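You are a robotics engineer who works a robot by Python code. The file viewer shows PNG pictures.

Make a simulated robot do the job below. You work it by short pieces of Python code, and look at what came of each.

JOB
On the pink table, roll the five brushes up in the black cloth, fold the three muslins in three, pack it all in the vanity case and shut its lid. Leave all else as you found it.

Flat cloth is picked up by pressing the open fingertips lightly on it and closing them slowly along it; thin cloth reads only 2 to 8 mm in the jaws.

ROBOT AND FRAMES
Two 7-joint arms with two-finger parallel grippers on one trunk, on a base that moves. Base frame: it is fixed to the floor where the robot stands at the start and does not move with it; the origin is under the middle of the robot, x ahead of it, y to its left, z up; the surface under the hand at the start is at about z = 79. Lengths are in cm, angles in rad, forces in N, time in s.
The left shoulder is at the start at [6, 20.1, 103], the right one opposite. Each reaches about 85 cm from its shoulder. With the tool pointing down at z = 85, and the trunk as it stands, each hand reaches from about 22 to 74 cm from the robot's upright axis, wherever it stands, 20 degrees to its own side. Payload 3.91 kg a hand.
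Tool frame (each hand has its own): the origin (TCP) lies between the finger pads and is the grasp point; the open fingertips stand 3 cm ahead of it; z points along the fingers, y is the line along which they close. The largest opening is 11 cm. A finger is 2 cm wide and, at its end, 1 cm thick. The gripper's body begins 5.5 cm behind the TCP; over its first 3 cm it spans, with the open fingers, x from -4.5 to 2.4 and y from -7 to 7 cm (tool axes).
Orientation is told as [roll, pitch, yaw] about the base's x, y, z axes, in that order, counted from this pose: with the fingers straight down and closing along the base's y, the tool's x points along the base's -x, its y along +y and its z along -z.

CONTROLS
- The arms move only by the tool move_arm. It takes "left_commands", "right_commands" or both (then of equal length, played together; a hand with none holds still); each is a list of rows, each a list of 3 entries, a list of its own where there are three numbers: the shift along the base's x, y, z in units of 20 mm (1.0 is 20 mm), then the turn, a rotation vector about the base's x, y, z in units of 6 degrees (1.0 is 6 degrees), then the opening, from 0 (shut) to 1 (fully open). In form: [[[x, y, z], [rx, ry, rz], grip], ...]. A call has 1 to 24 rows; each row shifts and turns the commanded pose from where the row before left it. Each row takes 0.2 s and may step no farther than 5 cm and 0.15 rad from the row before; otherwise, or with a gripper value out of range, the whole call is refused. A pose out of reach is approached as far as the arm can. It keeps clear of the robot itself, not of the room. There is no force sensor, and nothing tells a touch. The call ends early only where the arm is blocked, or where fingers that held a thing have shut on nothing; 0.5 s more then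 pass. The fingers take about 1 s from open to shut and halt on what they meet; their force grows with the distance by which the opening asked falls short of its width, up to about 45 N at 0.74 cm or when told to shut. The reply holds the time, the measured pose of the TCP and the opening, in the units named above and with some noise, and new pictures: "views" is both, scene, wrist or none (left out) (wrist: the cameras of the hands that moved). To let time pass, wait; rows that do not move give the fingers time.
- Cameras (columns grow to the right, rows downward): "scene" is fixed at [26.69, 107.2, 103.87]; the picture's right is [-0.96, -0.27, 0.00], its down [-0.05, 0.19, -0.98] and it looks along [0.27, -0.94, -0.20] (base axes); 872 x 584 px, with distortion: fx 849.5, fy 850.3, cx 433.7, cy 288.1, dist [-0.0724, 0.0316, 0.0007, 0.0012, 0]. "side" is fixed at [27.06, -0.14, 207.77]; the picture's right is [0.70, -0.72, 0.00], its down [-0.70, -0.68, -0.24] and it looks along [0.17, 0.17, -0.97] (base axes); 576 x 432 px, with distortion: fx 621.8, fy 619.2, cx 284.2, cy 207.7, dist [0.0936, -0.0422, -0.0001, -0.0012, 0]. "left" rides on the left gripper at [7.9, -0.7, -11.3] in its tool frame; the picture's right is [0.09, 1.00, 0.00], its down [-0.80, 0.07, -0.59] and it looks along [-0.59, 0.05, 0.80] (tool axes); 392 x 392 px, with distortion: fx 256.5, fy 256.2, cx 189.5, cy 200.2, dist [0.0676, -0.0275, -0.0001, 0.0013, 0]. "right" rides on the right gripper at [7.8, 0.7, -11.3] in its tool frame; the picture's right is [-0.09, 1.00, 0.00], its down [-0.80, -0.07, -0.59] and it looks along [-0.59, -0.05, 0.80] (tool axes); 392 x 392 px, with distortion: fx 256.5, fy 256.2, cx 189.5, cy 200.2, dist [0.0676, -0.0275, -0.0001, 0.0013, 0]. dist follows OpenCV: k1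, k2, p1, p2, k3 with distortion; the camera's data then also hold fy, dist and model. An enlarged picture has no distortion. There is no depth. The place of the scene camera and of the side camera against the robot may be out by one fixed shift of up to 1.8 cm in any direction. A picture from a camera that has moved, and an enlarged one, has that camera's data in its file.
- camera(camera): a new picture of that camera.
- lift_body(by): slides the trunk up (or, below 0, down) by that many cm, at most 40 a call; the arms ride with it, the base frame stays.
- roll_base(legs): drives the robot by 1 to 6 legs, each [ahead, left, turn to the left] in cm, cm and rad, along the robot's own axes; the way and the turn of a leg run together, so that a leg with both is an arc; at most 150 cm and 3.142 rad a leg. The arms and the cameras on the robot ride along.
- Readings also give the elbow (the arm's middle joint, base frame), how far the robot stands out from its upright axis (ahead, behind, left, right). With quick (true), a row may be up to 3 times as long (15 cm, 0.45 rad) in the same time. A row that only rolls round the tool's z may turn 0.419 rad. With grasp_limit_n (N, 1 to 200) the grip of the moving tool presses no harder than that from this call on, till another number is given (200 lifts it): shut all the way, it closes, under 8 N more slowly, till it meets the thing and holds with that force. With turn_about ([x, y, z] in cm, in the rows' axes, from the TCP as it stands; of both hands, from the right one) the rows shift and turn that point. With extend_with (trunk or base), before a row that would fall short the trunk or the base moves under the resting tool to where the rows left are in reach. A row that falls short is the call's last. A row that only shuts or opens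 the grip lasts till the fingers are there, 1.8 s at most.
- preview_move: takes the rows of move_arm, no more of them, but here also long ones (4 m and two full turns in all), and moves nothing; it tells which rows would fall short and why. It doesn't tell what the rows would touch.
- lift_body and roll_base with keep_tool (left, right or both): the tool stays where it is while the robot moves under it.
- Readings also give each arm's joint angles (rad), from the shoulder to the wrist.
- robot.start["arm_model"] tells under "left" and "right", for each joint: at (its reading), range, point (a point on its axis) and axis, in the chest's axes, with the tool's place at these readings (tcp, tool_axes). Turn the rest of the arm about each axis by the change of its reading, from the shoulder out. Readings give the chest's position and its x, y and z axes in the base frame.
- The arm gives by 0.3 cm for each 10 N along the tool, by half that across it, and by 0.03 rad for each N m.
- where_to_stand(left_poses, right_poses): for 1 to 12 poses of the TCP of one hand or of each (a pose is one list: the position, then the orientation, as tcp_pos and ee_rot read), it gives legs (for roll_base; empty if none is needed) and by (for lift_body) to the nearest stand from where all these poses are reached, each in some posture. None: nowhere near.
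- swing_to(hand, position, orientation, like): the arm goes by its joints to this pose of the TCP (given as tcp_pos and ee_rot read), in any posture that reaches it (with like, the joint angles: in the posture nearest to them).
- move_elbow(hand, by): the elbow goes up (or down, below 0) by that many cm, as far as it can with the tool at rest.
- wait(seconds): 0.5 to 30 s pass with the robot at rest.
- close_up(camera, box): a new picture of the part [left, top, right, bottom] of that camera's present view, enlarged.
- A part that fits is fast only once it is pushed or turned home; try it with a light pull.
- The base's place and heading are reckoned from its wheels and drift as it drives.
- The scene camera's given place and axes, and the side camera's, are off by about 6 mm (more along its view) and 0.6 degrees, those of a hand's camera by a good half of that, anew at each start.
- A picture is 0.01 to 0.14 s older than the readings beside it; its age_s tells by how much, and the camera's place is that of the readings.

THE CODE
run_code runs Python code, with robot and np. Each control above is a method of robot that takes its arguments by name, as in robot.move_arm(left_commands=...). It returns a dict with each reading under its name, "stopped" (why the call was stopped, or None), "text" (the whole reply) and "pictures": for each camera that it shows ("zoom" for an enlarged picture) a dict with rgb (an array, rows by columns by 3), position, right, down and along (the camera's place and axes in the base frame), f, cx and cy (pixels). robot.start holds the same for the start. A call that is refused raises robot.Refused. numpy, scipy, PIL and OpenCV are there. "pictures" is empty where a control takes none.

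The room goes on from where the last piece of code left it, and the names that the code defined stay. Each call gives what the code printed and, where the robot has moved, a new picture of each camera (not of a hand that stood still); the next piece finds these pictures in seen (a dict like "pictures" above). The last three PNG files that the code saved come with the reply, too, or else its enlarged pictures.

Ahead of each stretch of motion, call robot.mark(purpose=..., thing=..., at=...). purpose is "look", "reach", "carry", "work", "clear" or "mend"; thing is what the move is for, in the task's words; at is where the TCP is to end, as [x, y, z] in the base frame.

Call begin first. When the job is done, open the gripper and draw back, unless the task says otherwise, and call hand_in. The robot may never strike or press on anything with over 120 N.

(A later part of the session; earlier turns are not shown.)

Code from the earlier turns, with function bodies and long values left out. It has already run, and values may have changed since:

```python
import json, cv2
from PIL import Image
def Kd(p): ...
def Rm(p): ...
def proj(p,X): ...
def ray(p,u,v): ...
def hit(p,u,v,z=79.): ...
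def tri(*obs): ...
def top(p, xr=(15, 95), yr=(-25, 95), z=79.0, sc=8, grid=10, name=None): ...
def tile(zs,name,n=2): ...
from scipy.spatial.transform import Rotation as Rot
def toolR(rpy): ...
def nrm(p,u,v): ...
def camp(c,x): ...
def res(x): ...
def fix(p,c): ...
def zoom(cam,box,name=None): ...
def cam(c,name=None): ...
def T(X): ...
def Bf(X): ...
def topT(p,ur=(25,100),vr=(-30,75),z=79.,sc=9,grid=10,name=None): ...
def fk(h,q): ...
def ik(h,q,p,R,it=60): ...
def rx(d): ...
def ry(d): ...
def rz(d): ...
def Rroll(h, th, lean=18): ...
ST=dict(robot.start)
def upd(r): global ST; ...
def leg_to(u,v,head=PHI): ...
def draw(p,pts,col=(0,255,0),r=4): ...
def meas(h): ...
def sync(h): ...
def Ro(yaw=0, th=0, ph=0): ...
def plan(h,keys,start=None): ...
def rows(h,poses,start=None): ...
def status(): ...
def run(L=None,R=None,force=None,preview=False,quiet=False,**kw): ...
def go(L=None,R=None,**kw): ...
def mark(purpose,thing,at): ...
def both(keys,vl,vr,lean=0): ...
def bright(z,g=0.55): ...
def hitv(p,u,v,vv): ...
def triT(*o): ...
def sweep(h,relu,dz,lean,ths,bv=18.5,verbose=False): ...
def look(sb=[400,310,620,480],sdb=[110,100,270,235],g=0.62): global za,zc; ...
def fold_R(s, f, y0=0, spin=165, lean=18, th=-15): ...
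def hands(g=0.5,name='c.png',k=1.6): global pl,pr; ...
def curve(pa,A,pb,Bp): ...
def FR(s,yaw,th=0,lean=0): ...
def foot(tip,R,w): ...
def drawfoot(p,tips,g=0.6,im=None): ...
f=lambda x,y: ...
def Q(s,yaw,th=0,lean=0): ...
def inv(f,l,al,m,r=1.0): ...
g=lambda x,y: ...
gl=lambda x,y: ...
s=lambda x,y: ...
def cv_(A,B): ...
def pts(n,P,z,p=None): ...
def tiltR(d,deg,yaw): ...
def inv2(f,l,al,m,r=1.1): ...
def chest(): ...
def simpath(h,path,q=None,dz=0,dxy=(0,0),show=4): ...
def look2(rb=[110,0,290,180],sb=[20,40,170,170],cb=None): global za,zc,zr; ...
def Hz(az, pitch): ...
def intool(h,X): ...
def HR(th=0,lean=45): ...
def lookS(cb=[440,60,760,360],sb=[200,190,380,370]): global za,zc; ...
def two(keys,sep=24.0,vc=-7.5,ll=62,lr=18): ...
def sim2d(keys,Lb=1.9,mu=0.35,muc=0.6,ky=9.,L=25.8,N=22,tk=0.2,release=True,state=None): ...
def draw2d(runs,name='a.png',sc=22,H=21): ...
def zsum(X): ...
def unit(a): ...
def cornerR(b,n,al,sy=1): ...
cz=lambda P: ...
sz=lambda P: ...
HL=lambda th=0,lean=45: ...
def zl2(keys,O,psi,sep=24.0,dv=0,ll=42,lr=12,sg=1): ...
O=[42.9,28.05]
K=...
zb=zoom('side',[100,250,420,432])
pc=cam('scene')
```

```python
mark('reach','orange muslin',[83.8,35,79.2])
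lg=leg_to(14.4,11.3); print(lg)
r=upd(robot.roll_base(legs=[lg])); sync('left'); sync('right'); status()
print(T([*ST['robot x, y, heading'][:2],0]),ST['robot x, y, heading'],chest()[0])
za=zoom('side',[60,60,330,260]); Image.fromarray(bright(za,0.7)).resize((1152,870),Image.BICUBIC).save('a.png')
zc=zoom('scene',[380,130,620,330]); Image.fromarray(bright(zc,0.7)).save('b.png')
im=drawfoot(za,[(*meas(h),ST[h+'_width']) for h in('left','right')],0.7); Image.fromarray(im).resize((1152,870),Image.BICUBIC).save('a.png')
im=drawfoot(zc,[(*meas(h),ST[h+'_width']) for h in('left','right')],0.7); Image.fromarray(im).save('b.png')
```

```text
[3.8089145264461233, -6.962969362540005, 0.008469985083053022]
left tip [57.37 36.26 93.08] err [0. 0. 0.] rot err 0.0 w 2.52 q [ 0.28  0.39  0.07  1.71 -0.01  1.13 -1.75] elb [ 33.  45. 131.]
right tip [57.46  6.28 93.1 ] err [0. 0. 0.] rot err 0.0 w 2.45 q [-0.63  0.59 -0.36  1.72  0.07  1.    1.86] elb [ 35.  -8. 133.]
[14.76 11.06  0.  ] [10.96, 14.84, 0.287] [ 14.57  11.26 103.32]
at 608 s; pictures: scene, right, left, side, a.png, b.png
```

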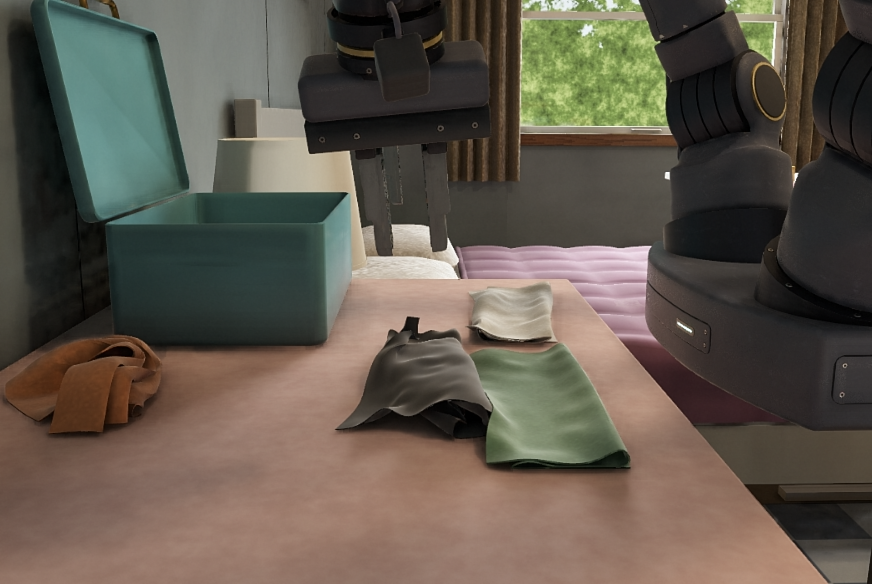

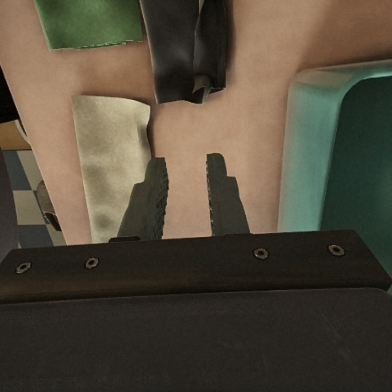

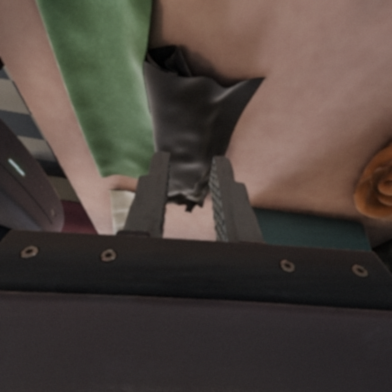

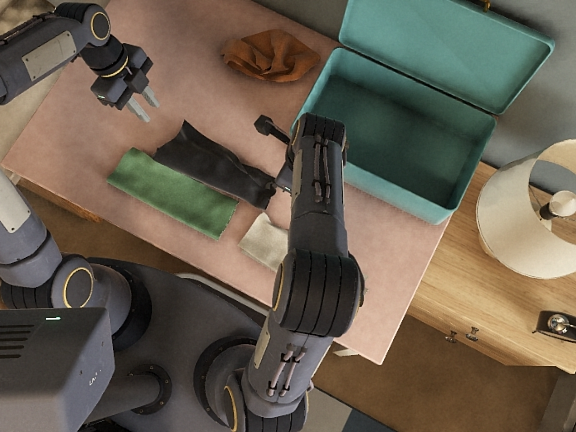

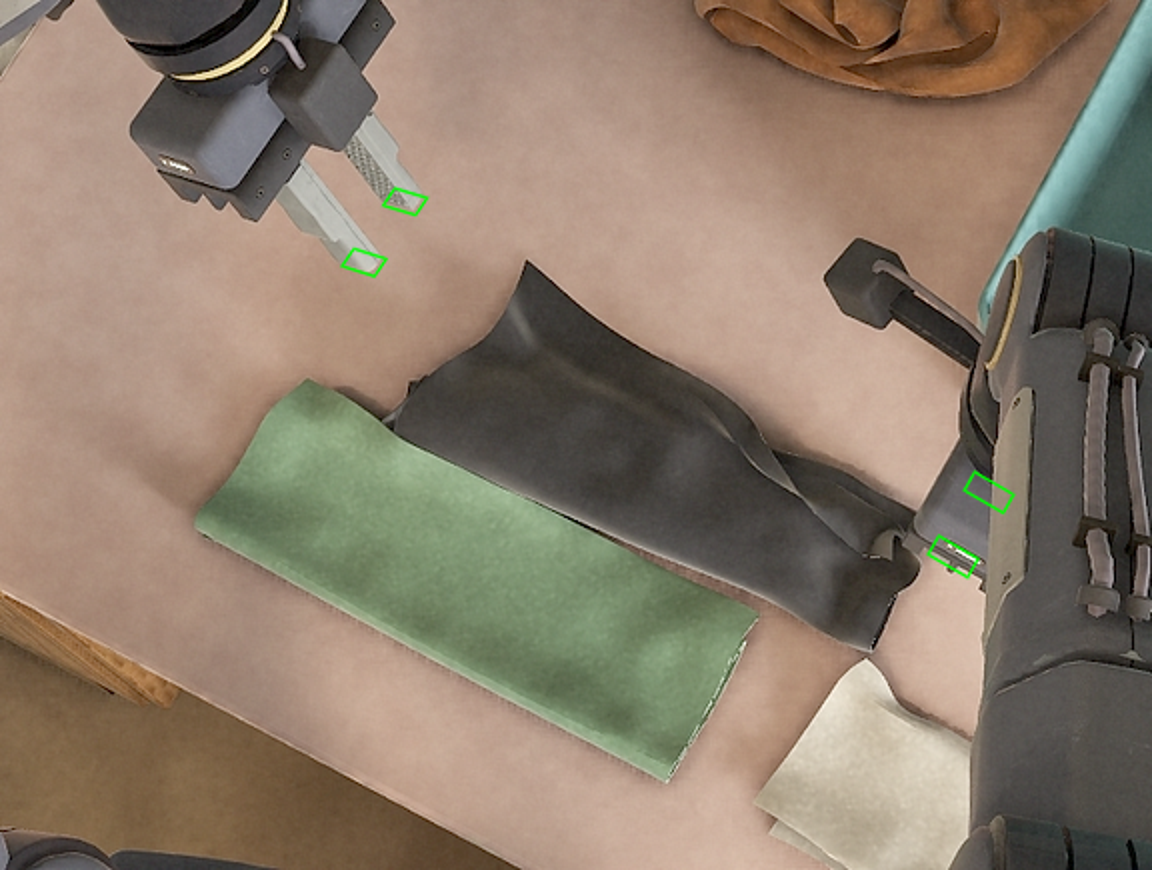

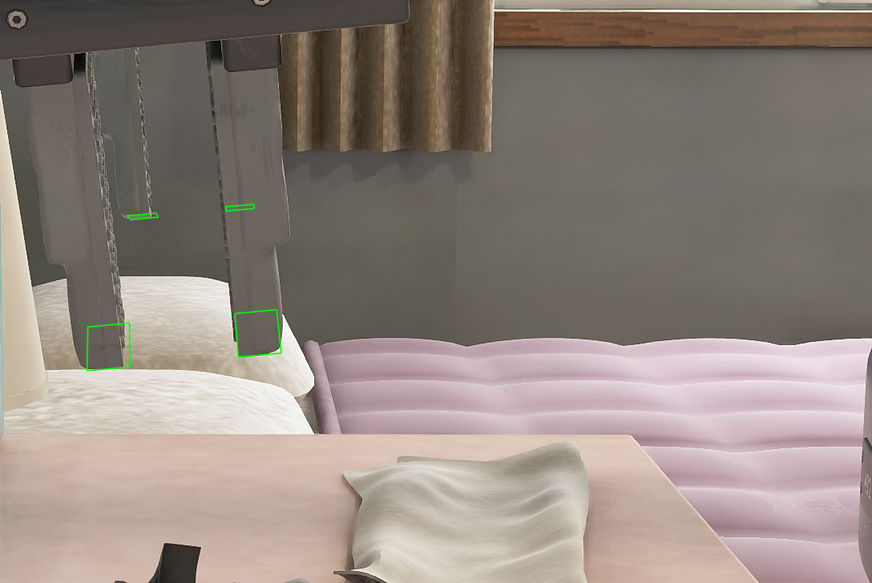

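```python
P1=np.array([84.08,35.76,79.28]); dO=unit([0.38,0.92,0])
RO=tiltR([0.1,1],11,-22)
c0=P1-0.75*dO+[-0.25,0.1,0]; c0[2]=79.38
print(foot(c0,RO,3.2)[...,2])
K=[(12,[80,37,88],RO,3.2),(5,c0+[0,0.3,3.5],None,3.2),(4,c0,None,3.2)]
print(simpath('left',plan('left',K),show=7)[1]); r=go(K,preview=True)
za=zoom('side',[215,35,270,77]); Image.fromarray(drawfoot(za,[(c0,RO,3.2)],0.6)).resize((1152,870),Image.BICUBIC).save('a.png')
```

```text
[[79.73 79.62 79.8  79.91]
 [79.14 79.03 78.85 78.96]]
6 [71. 37. 91.] q [ 0.12  0.7  -0.09  1.25 -0.    1.19 -1.05] e 0.000 elb [ 43.  41. 126.] wr [ 71.  43. 113.]
13 [82. 37. 86.] q [ 0.07  1.13 -0.21  0.58  0.04  1.42 -0.55] e 0.000 elb [ 52.  37. 115.] wr [ 82.  41. 109.]
20 [84. 35. 79.] q [ 0.1   1.3  -0.2   0.46  0.05  1.37 -0.54] e 0.000 elb [ 54.  36. 110.] wr [ 84.  40. 102.]
0.4100093686757429
left rows 21 max step 2.36 0.099
every row is in reach
at 608 s; pictures: scene, side, a.png
```

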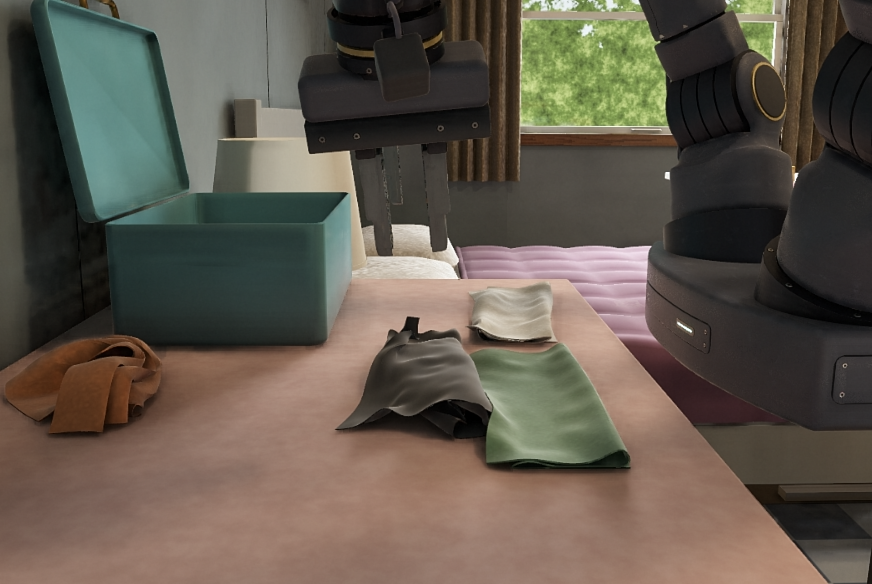

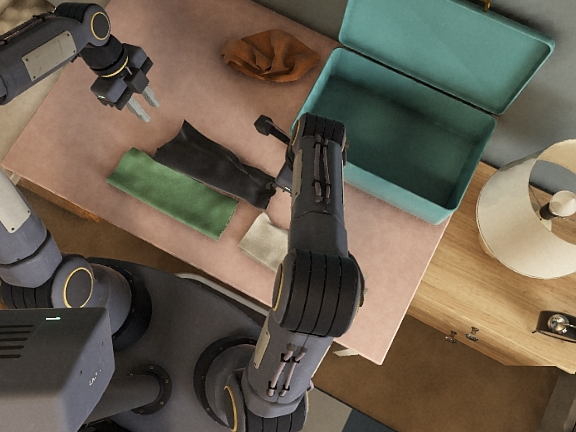

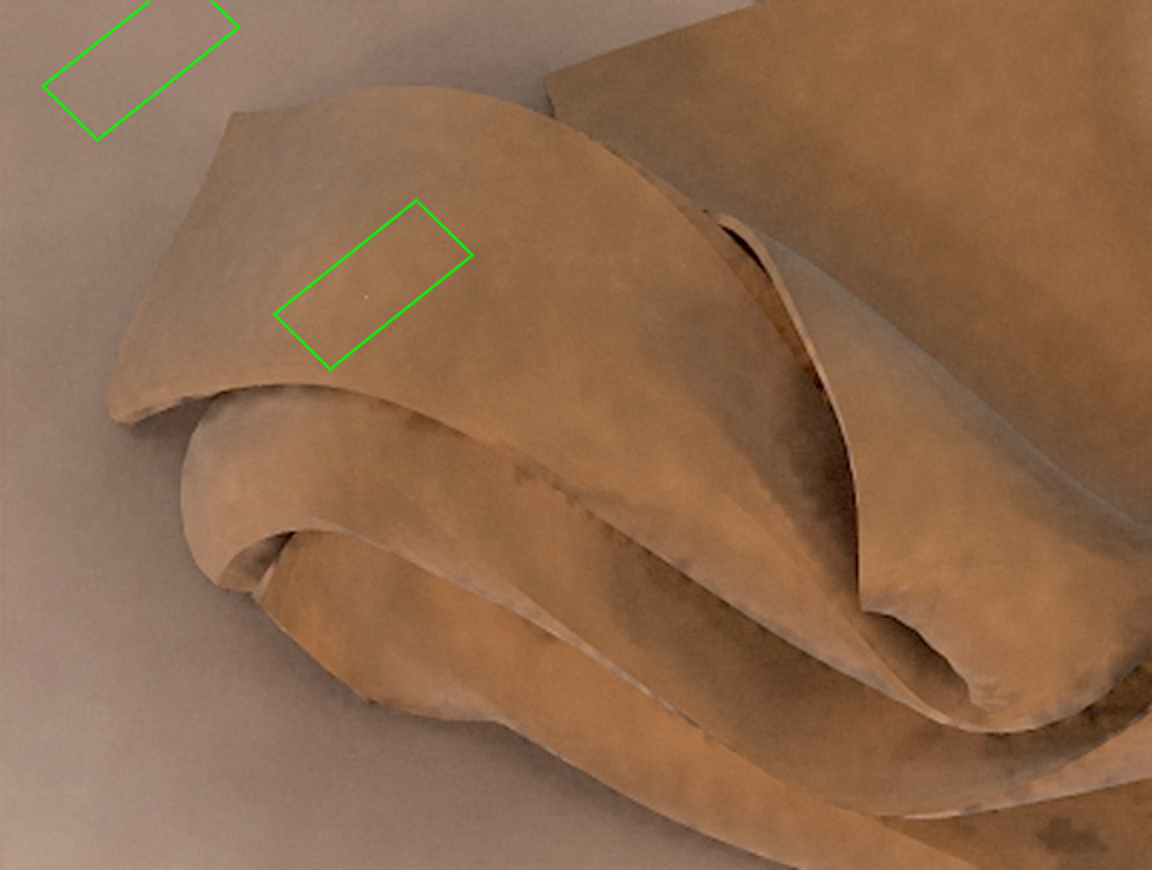

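```python
c0=P1-0.3*dO+[-0.05,0,0]; c0[2]=79.42
K=[(12,[80,37,88],RO,3.2),(5,c0+[0,0.3,3.3],None,3.2),(5,c0,None,3.2)]
go(K)
zl=zoom('left',[130,100,260,230]); zc2=zoom('scene',[0,360,150,460])
tile([cv2.resize(bright(zl,0.6),(583,583),interpolation=cv2.INTER_CUBIC),bright(zc2,0.6)],'b.png')
```

```text
left tip [84.02 35.5  79.59] err [0.1  0.02 0.17] rot err 0.2 w 3.1 q [ 0.1   1.41 -0.19  0.26  0.02  1.47 -0.52] elb [ 54.  36. 107.]
right tip [57.42  6.28 93.12] err [-0.04  0.    0.02] rot err 0.1 w 2.45 q [-0.63  0.58 -0.36  1.72  0.07  1.    1.86] elb [ 35.  -8. 133.]
at 613 s; pictures: scene, left, side, b.png
```

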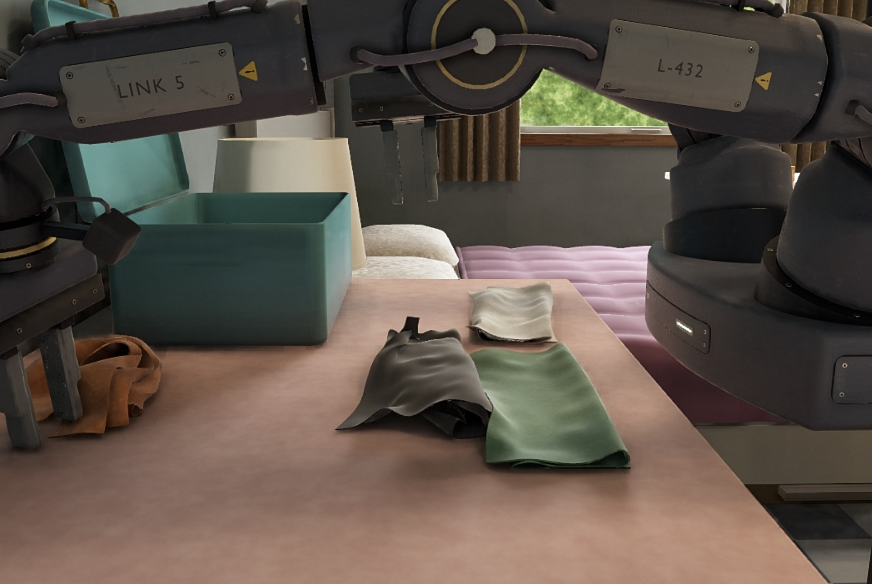

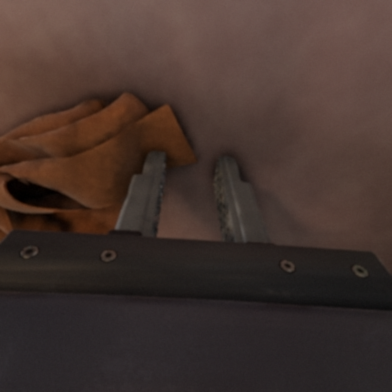

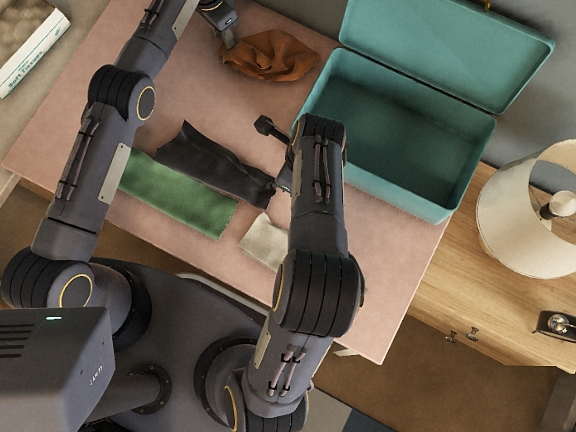

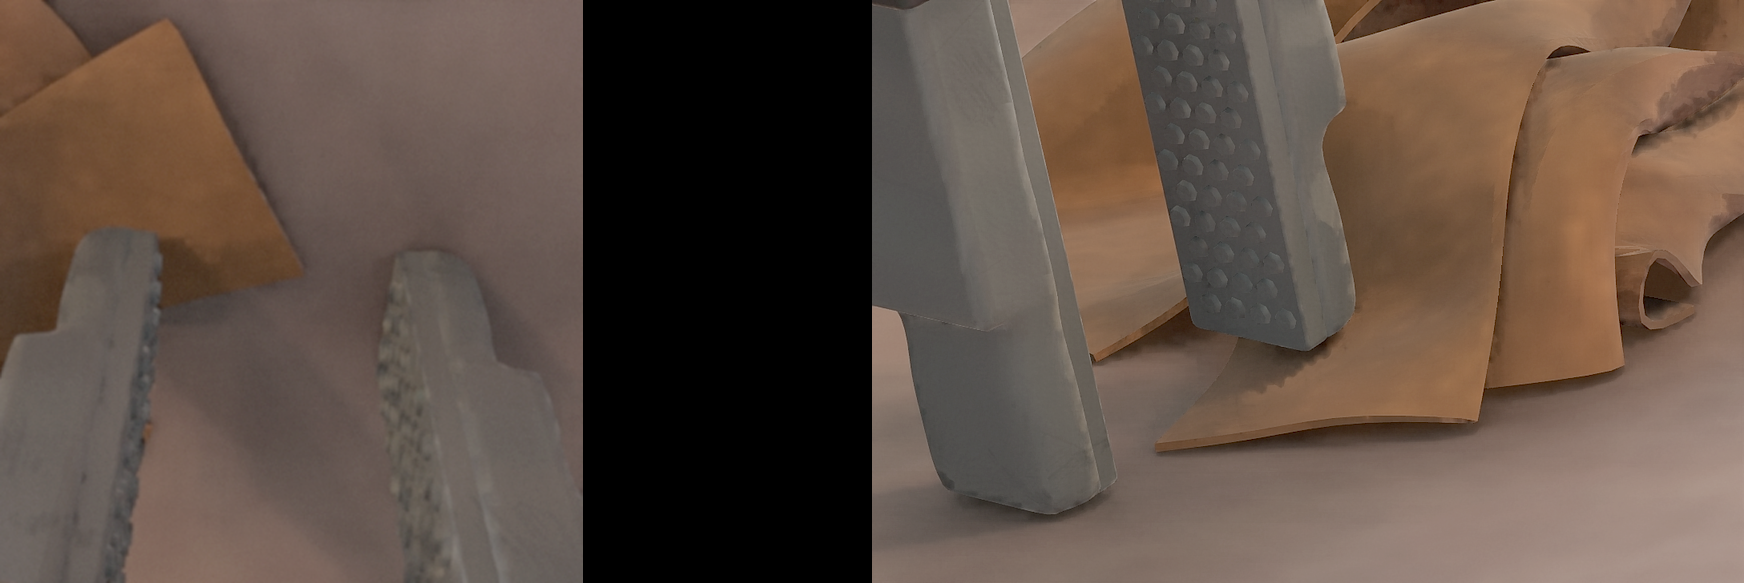

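```python
k=392/583
X,e=triT((zl,303*k,272*k),(zc2,1158-872,446)); print(X,e,intool('left',X))
Xq,e=triT((zl,170*k,20*k),(zc2,1477-872,421)); print(Xq,e,intool('left',Xq))
for X_,e in curve(zc2,[(1240-872,434),(1300-872,424),(1370-872,418)],zl,np.array([(303,272),(265,195),(220,105),(178,25)])*k): print(X_,e,intool('left',X_))
for X_,e in curve(zc2,[(1200-872,400),(1225-872,365),(1238-872,342)],zl,np.array([(303,272),(230,290),(160,305),(100,320)])*k): print(X_,e,intool('left',X_))
print(foot(*meas('left'),3.1))
print('finger corner',triT((zl,398*k,252*k),(zc2,1115-872,483)))
```

```text
[83.98 35.86 79.  ] [0.08, 0.08] [0.2  0.41 0.51]
[80.15 35.24 79.11] [0.04, 0.04] [ 3.52 -1.6   0.6 ]
[83.03 35.77 79.15] 0.0 [ 1.04 -0.04  0.4 ]
[82.28 35.7  79.26] 0.0 [ 1.7  -0.4   0.32]
[81.42 35.59 79.29] 0.0 [ 2.45 -0.84  0.33]
[83.7  35.37 79.46] 0.0 [ 0.26 -0.22  0.16]
[83.6  34.78 79.72] 0.0 [ 0.11 -0.84  0.02]
[83.48 34.62 79.98] 0.0 [ 0.16 -1.08 -0.2 ]
[[[84.37 33.72 79.92]
  [82.51 34.46 79.82]
  [82.14 33.55 80.  ]
  [84.   32.81 80.1 ]]

 [[85.52 36.55 79.37]
  [83.67 37.28 79.26]
  [84.04 38.19 79.08]
  [85.9  37.46 79.19]]]
finger corner (array([83.9 , 37.25, 79.06]), [0.08, 0.08])
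at 613 s; pictures: none, as the robot has not moved
```

```python
p,R=meas('left'); I0=p-1.55*R[:,1]; I0[2]=79.13; I0[0]-=0.1
def Rt(t): return Rot.from_rotvec(np.radians(t)*np.array([-dO[1],dO[0],0])).as_matrix()@tiltR([-0.92,0.38],3,-22)
def key(n,w,t,dz=0,g=None): R=Rt(t); return (n,I0+[0,0,dz]+R[:,1]*w/2,R,w if g is None else g)
go([key(3,3.1,0),key(4,2.2,0),key(1,2.2,0),key(4,1.8,-13),key(1,1.8,-13)])
zl=zoom('left',[130,100,260,230]); zc2=zoom('scene',[0,360,150,460])
tile([cv2.resize(bright(zl,0.6),(583,583),interpolation=cv2.INTER_CUBIC),bright(zc2,0.6)],'b.png')
```

```text
left tip [83.73 34.92 79.89] err [0.06 0.01 0.56] rot err 0.3 w 1.81 q [-0.16  1.23 -0.41  0.79 -0.19  1.02 -0.28] elb [ 52.  30. 115.]
right tip [57.42  6.25 93.12] err [-0.03 -0.02  0.02] rot err 0.2 w 2.45 q [-0.63  0.59 -0.36  1.72  0.07  1.    1.86] elb [ 35.  -8. 133.]
at 617 s; pictures: scene, left, side, b.png
```

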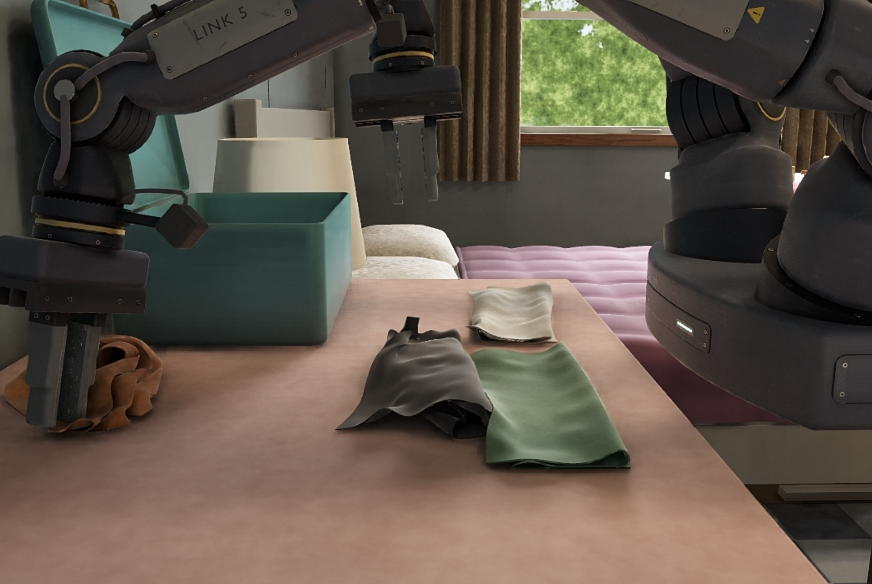

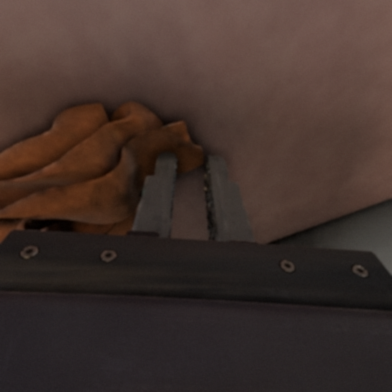

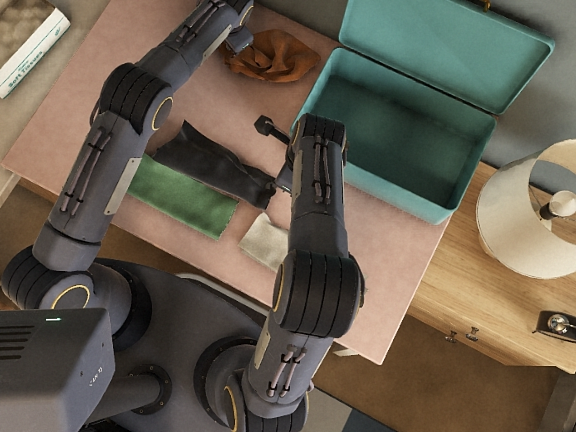

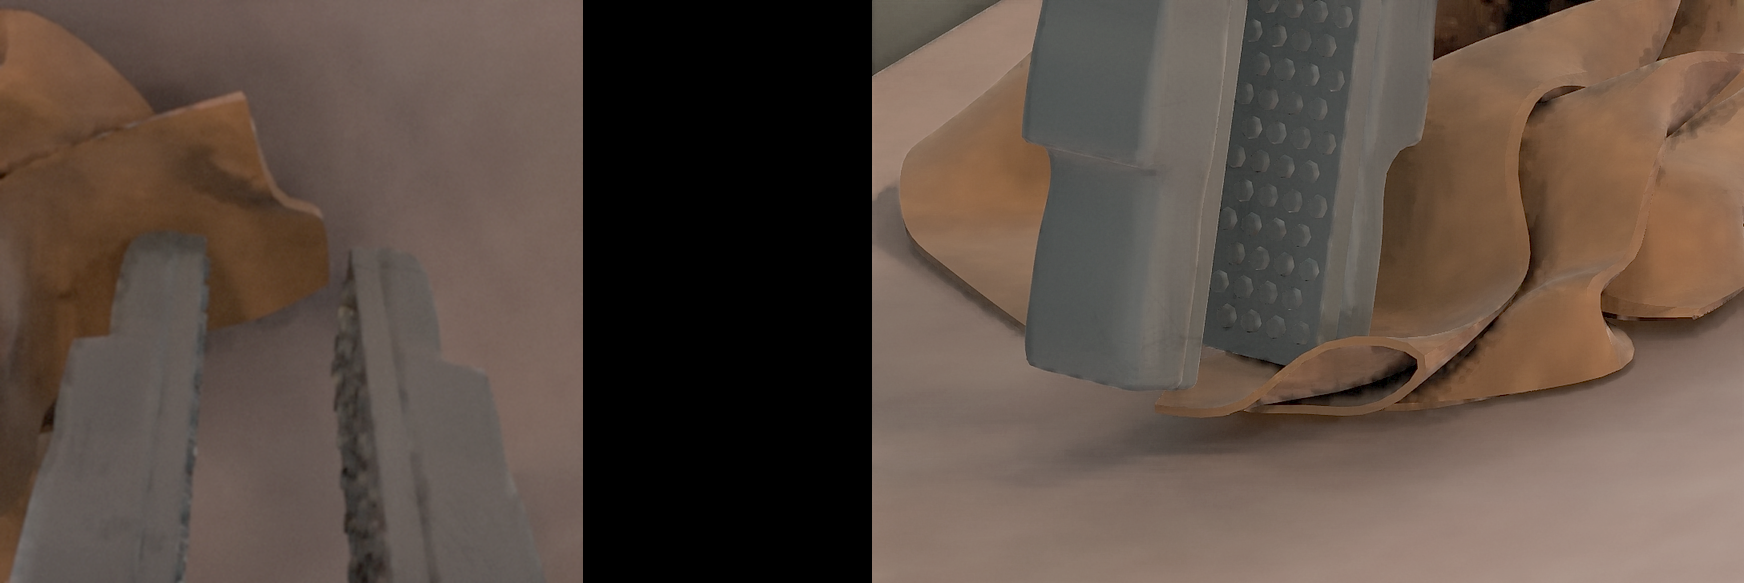

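```python
X,e=triT((zl,328*k,284*k),(zc2,1157-872,406)); print('tip',X,e,intool('left',X))
for X_,e in curve(zc2,[(1215-872,411),(1260-872,392),(1310-872,352),(1370-872,340),(1422-872,365)],zl,np.array([(328,284),(327,245),(322,212),(290,203),(270,175),(243,93)])*k): print(X_,round(e,2),intool('left',X_))
for q in [(1252,409),(1340,412),(1420,404),(1520,392),(1600,376)]:
    X_=T(hit(zc2,q[0]-872,q[1],79.05)); print('under',X_,intool('left',X_))
print(foot(*meas('left'),1.8))
```

```text
tip [84.03 35.77 79.52] [0.04, 0.04] [0.07 0.79 0.57]
[83.26 35.92 79.52] 0.0 [0.84 0.65 0.48]
[82.65 35.94 79.79] 0.0 [1.39 0.52 0.15]
[82.12 35.59 80.2 ] 0.0 [ 1.72  0.1  -0.39]
[81.41 35.42 80.29] 0.0 [ 2.3  -0.29 -0.61]
[80.76 35.44 79.96] 0.0 [ 2.94 -0.58 -0.37]
under [83.37 34.62 79.05] [ 0.27 -0.59  0.72]
under [82.17 34.74 79.05] [ 1.42 -0.91  0.57]
under [81.23 34.46 79.05] [ 2.18 -1.51  0.39]
under [80.07 34.04 79.05] [ 3.08 -2.31  0.15]
under [79.22 33.45 79.05] [ 3.64 -3.15 -0.08]
[[[84.32 33.72 79.74]
  [82.48 34.49 79.63]
  [82.12 33.58 79.41]
  [83.96 32.82 79.52]]

 [[84.98 35.35 80.15]
  [83.13 36.11 80.04]
  [83.49 37.02 80.27]
  [85.34 36.25 80.38]]]
at 617 s; pictures: none, as the robot has not moved
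```

```python
I0[2]=79.55
go([key(2,2.6,-6),key(3,2.5,10),key(4,1.3,13),key(3,0.5,13,0.3),key(2,0.15,13,0.45,g=0)])
zl=zoom('left',[130,100,260,230]); zc2=zoom('scene',[0,360,150,460])
tile([cv2.resize(bright(zl,0.6),(583,583),interpolation=cv2.INTER_CUBIC),bright(zc2,0.6)],'b.png')
```

```text
left tip [83.32 34.1  80.03] err [-0.05 -0.06  0.05] rot err 0.1 w 0.0 q [ 0.09  1.38 -0.16  0.33  0.03  1.46 -0.5 ] elb [ 53.  37. 108.]
right tip [57.43  6.29 93.13] err [-0.02  0.01  0.03] rot err 0.1 w 2.45 q [-0.63  0.58 -0.36  1.72  0.07  1.    1.86] elb [ 35.  -8. 133.]
at 621 s; pictures: scene, left, side, b.png
```

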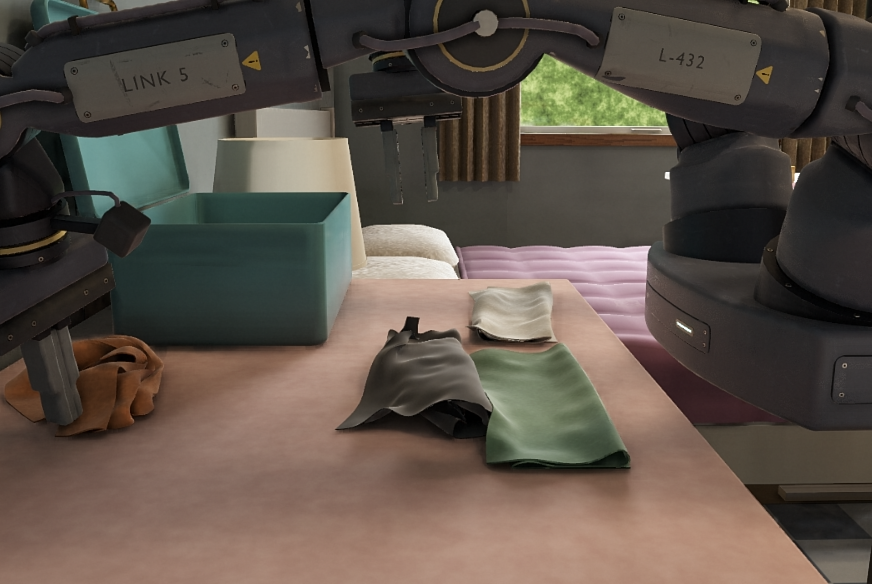

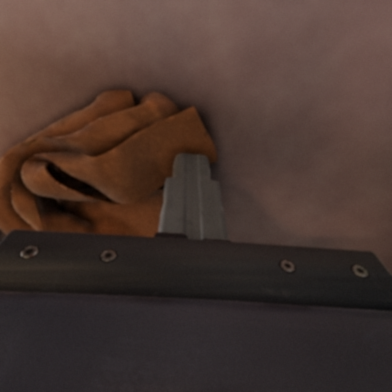

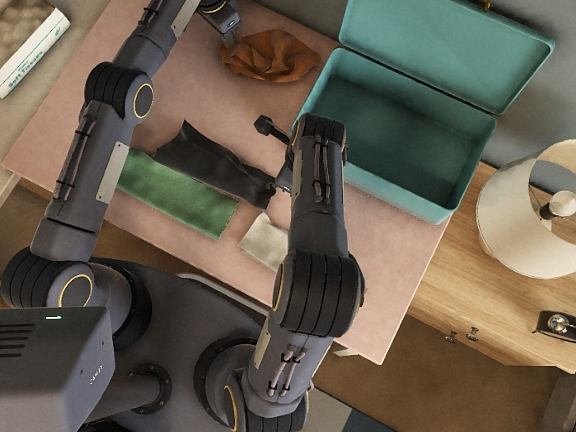

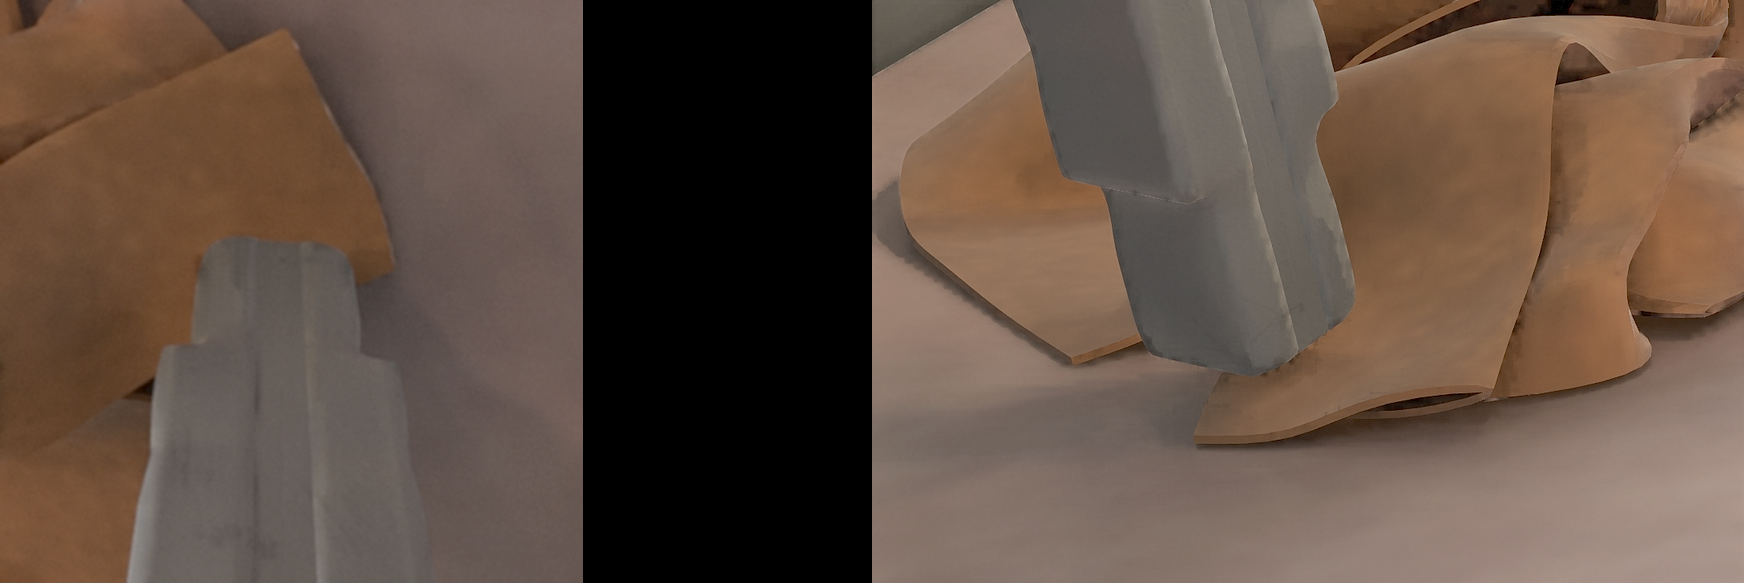

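```python
X,e=triT((zl,393*k,272*k),(zc2,1197-872,440)); print('tip',X,e)
I0=X-1.95*dO+[-0.25,0.1,0]; I0[2]=79.12; print(I0)
mark('mend','orange muslin',I0)
go([key(3,2.9,8,1.0),key(3,2.9,5,0),key(1,2.9,5,0)])
zl=zoom('left',[130,100,260,230]); zc2=zoom('scene',[0,360,150,460])
tile([cv2.resize(bright(zl,0.6),(583,583),interpolation=cv2.INTER_CUBIC),bright(zc2,0.6)],'b.png')
print(foot(*meas('left'),2.9)[...,2])
```

```text
tip [83.65 35.59 78.99] [0.02, 0.02]
[82.66 33.89 79.12]
left tip [83.15 35.21 79.36] err [-0.05 -0.01  0.36] rot err 0.2 w 2.89 q [ 0.04  1.29 -0.22  0.55 -0.03  1.28 -0.47] elb [ 53.  36. 111.]
right tip [57.41  6.26 93.11] err [-0.04 -0.02  0.01] rot err 0.1 w 2.45 q [-0.63  0.59 -0.36  1.72  0.07  1.    1.86] elb [ 35.  -8. 133.]
[[79.53 79.44 79.52 79.62]
 [79.28 79.18 79.09 79.19]]
at 622 s; pictures: scene, left, side, b.png
```

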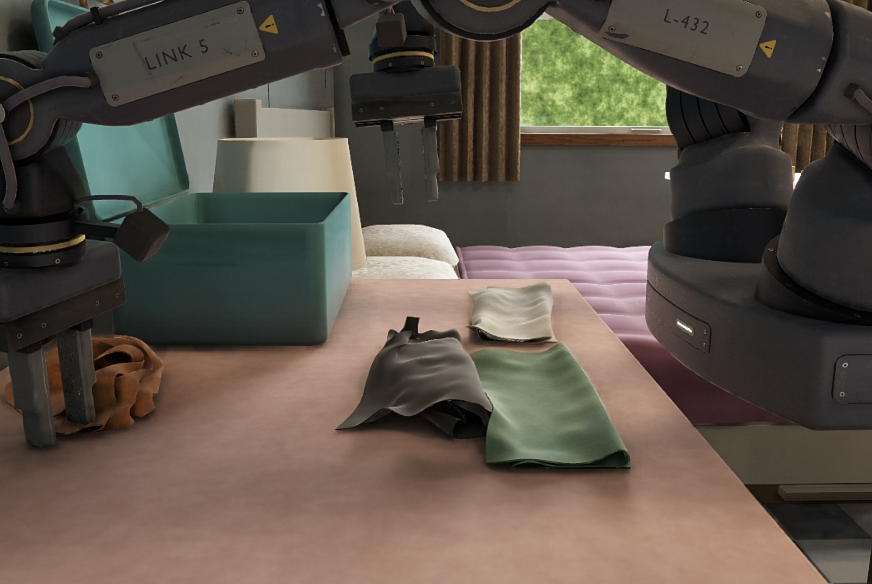

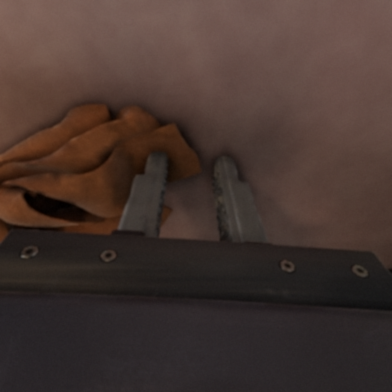

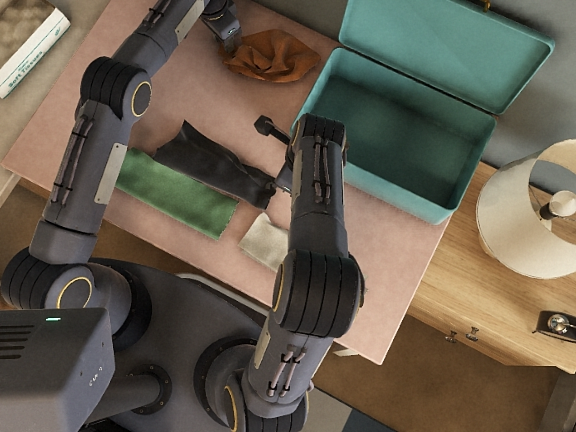

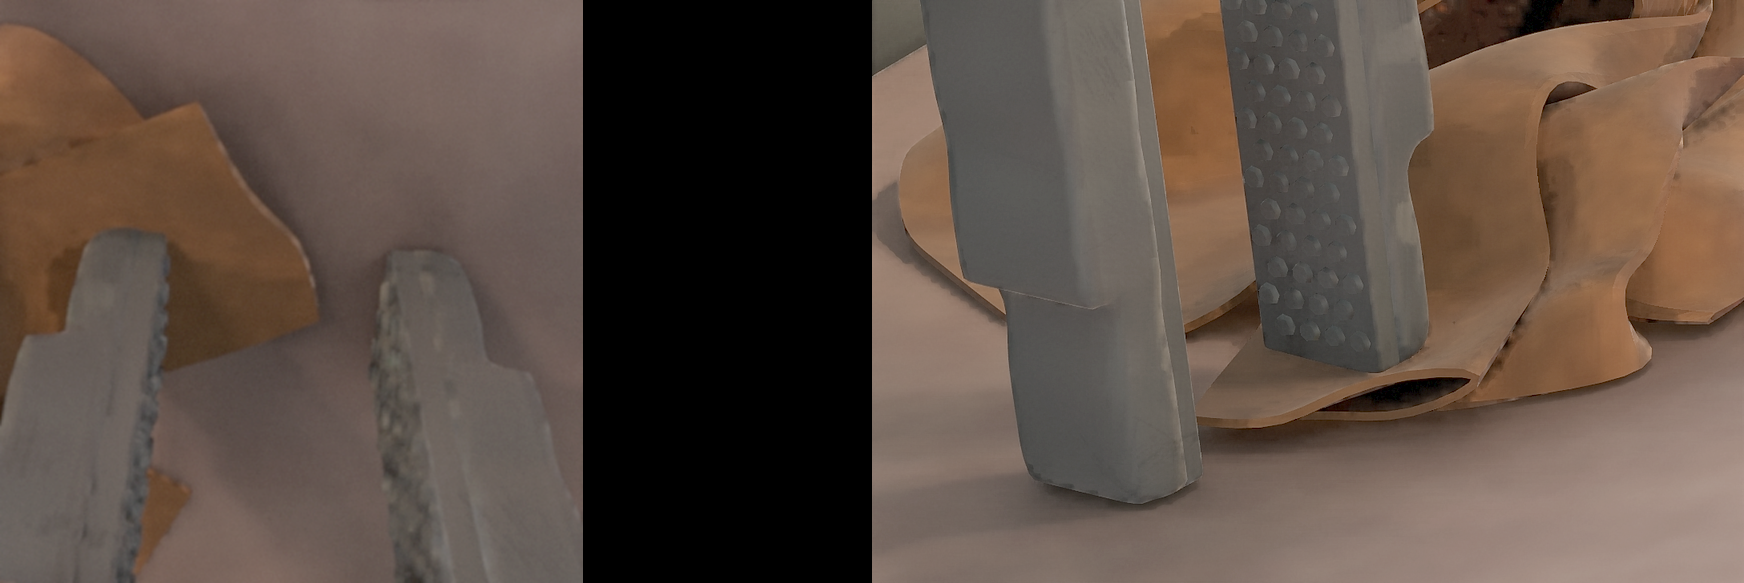

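```python
go([key(3,2.1,5,0),key(1,2.1,5,0),key(3,1.75,-5,0.1),key(3,1.3,-5,0.1)])
zl=zoom('left',[130,100,260,230]); zc2=zoom('scene',[0,360,150,460])
tile([cv2.resize(bright(zl,0.6),(583,583),interpolation=cv2.INTER_CUBIC),bright(zc2,0.6)],'b.png')
```

```text
left tip [82.87 34.46 79.59] err [-0.02 -0.03  0.32] rot err 0.1 w 1.17 q [-0.08  1.22 -0.32  0.75 -0.12  1.1  -0.36] elb [ 52.  33. 115.]
right tip [57.43  6.27 93.12] err [-0.03 -0.01  0.02] rot err 0.1 w 2.45 q [-0.63  0.59 -0.36  1.72  0.07  1.    1.86] elb [ 35.  -8. 133.]
at 626 s; pictures: scene, left, side, b.png
```

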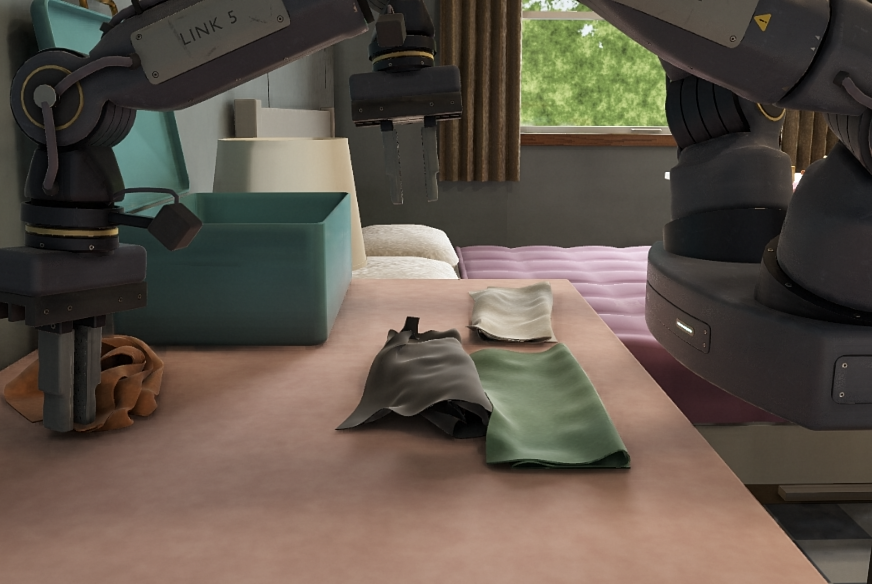

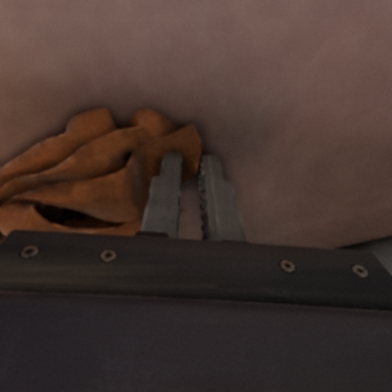

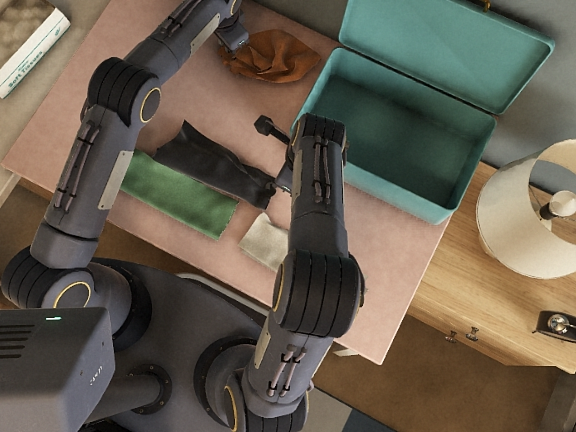

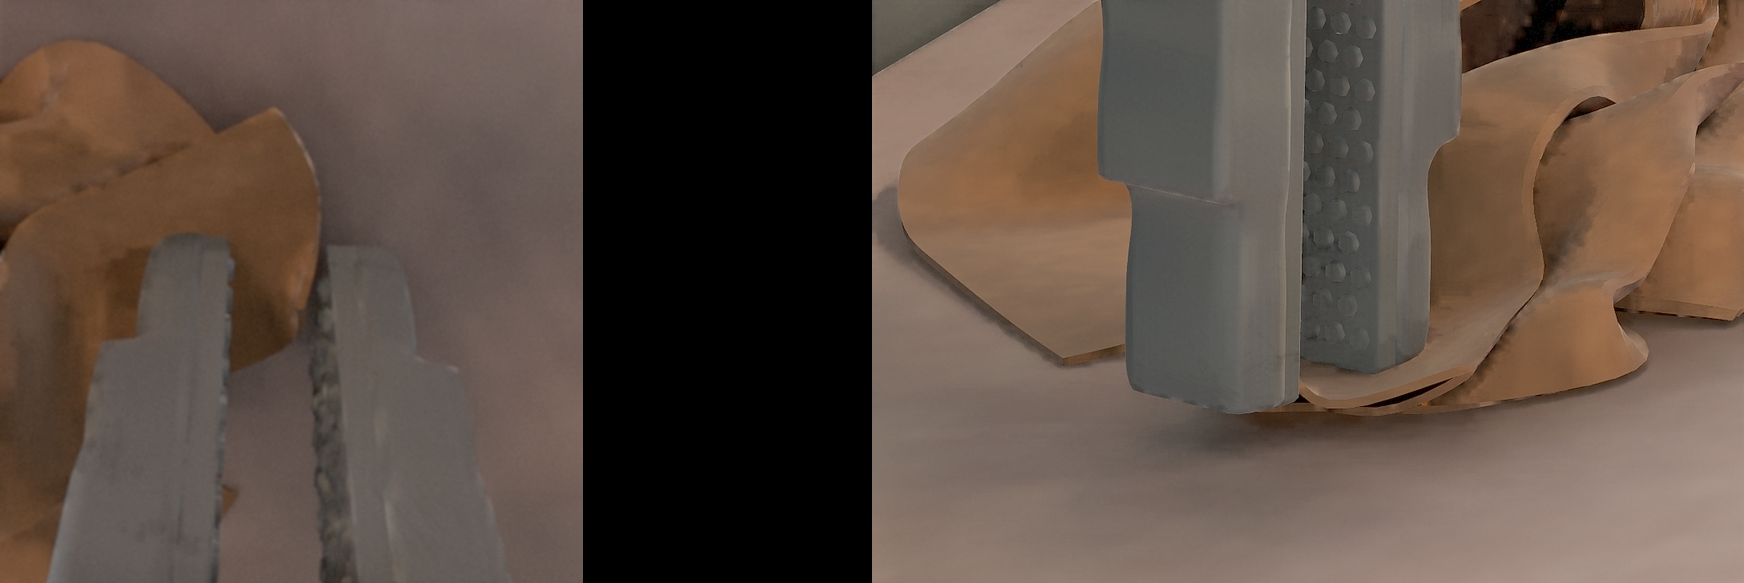

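```python
go([key(3,0.45,-3,0.3),key(2,0.15,-2,0.4,g=0)],quiet=True); print(ST['left_width'])
mark('carry','orange muslin',[68,44,108])
go([(4,[82.3,34.6,84],None,0)])
zl=zoom('left',[130,100,260,230]); zc2=zoom('scene',[0,320,170,450])
tile([cv2.resize(bright(zl,0.6),(583,583),interpolation=cv2.INTER_CUBIC),bright(zc2,0.6)],'b.png')
```

```text
0.15
left tip [82.33 34.58 84.06] err [ 0.03 -0.02  0.06] rot err 0.2 w 0.15 q [-0.08  1.14 -0.29  0.75 -0.1   1.19 -0.39] elb [ 51.  34. 117.]
right tip [57.44  6.27 93.12] err [-0.02 -0.    0.02] rot err 0.1 w 2.45 q [-0.63  0.58 -0.36  1.72  0.07  1.    1.86] elb [ 35.  -8. 133.]
at 629 s; pictures: scene, left, side, b.png
```

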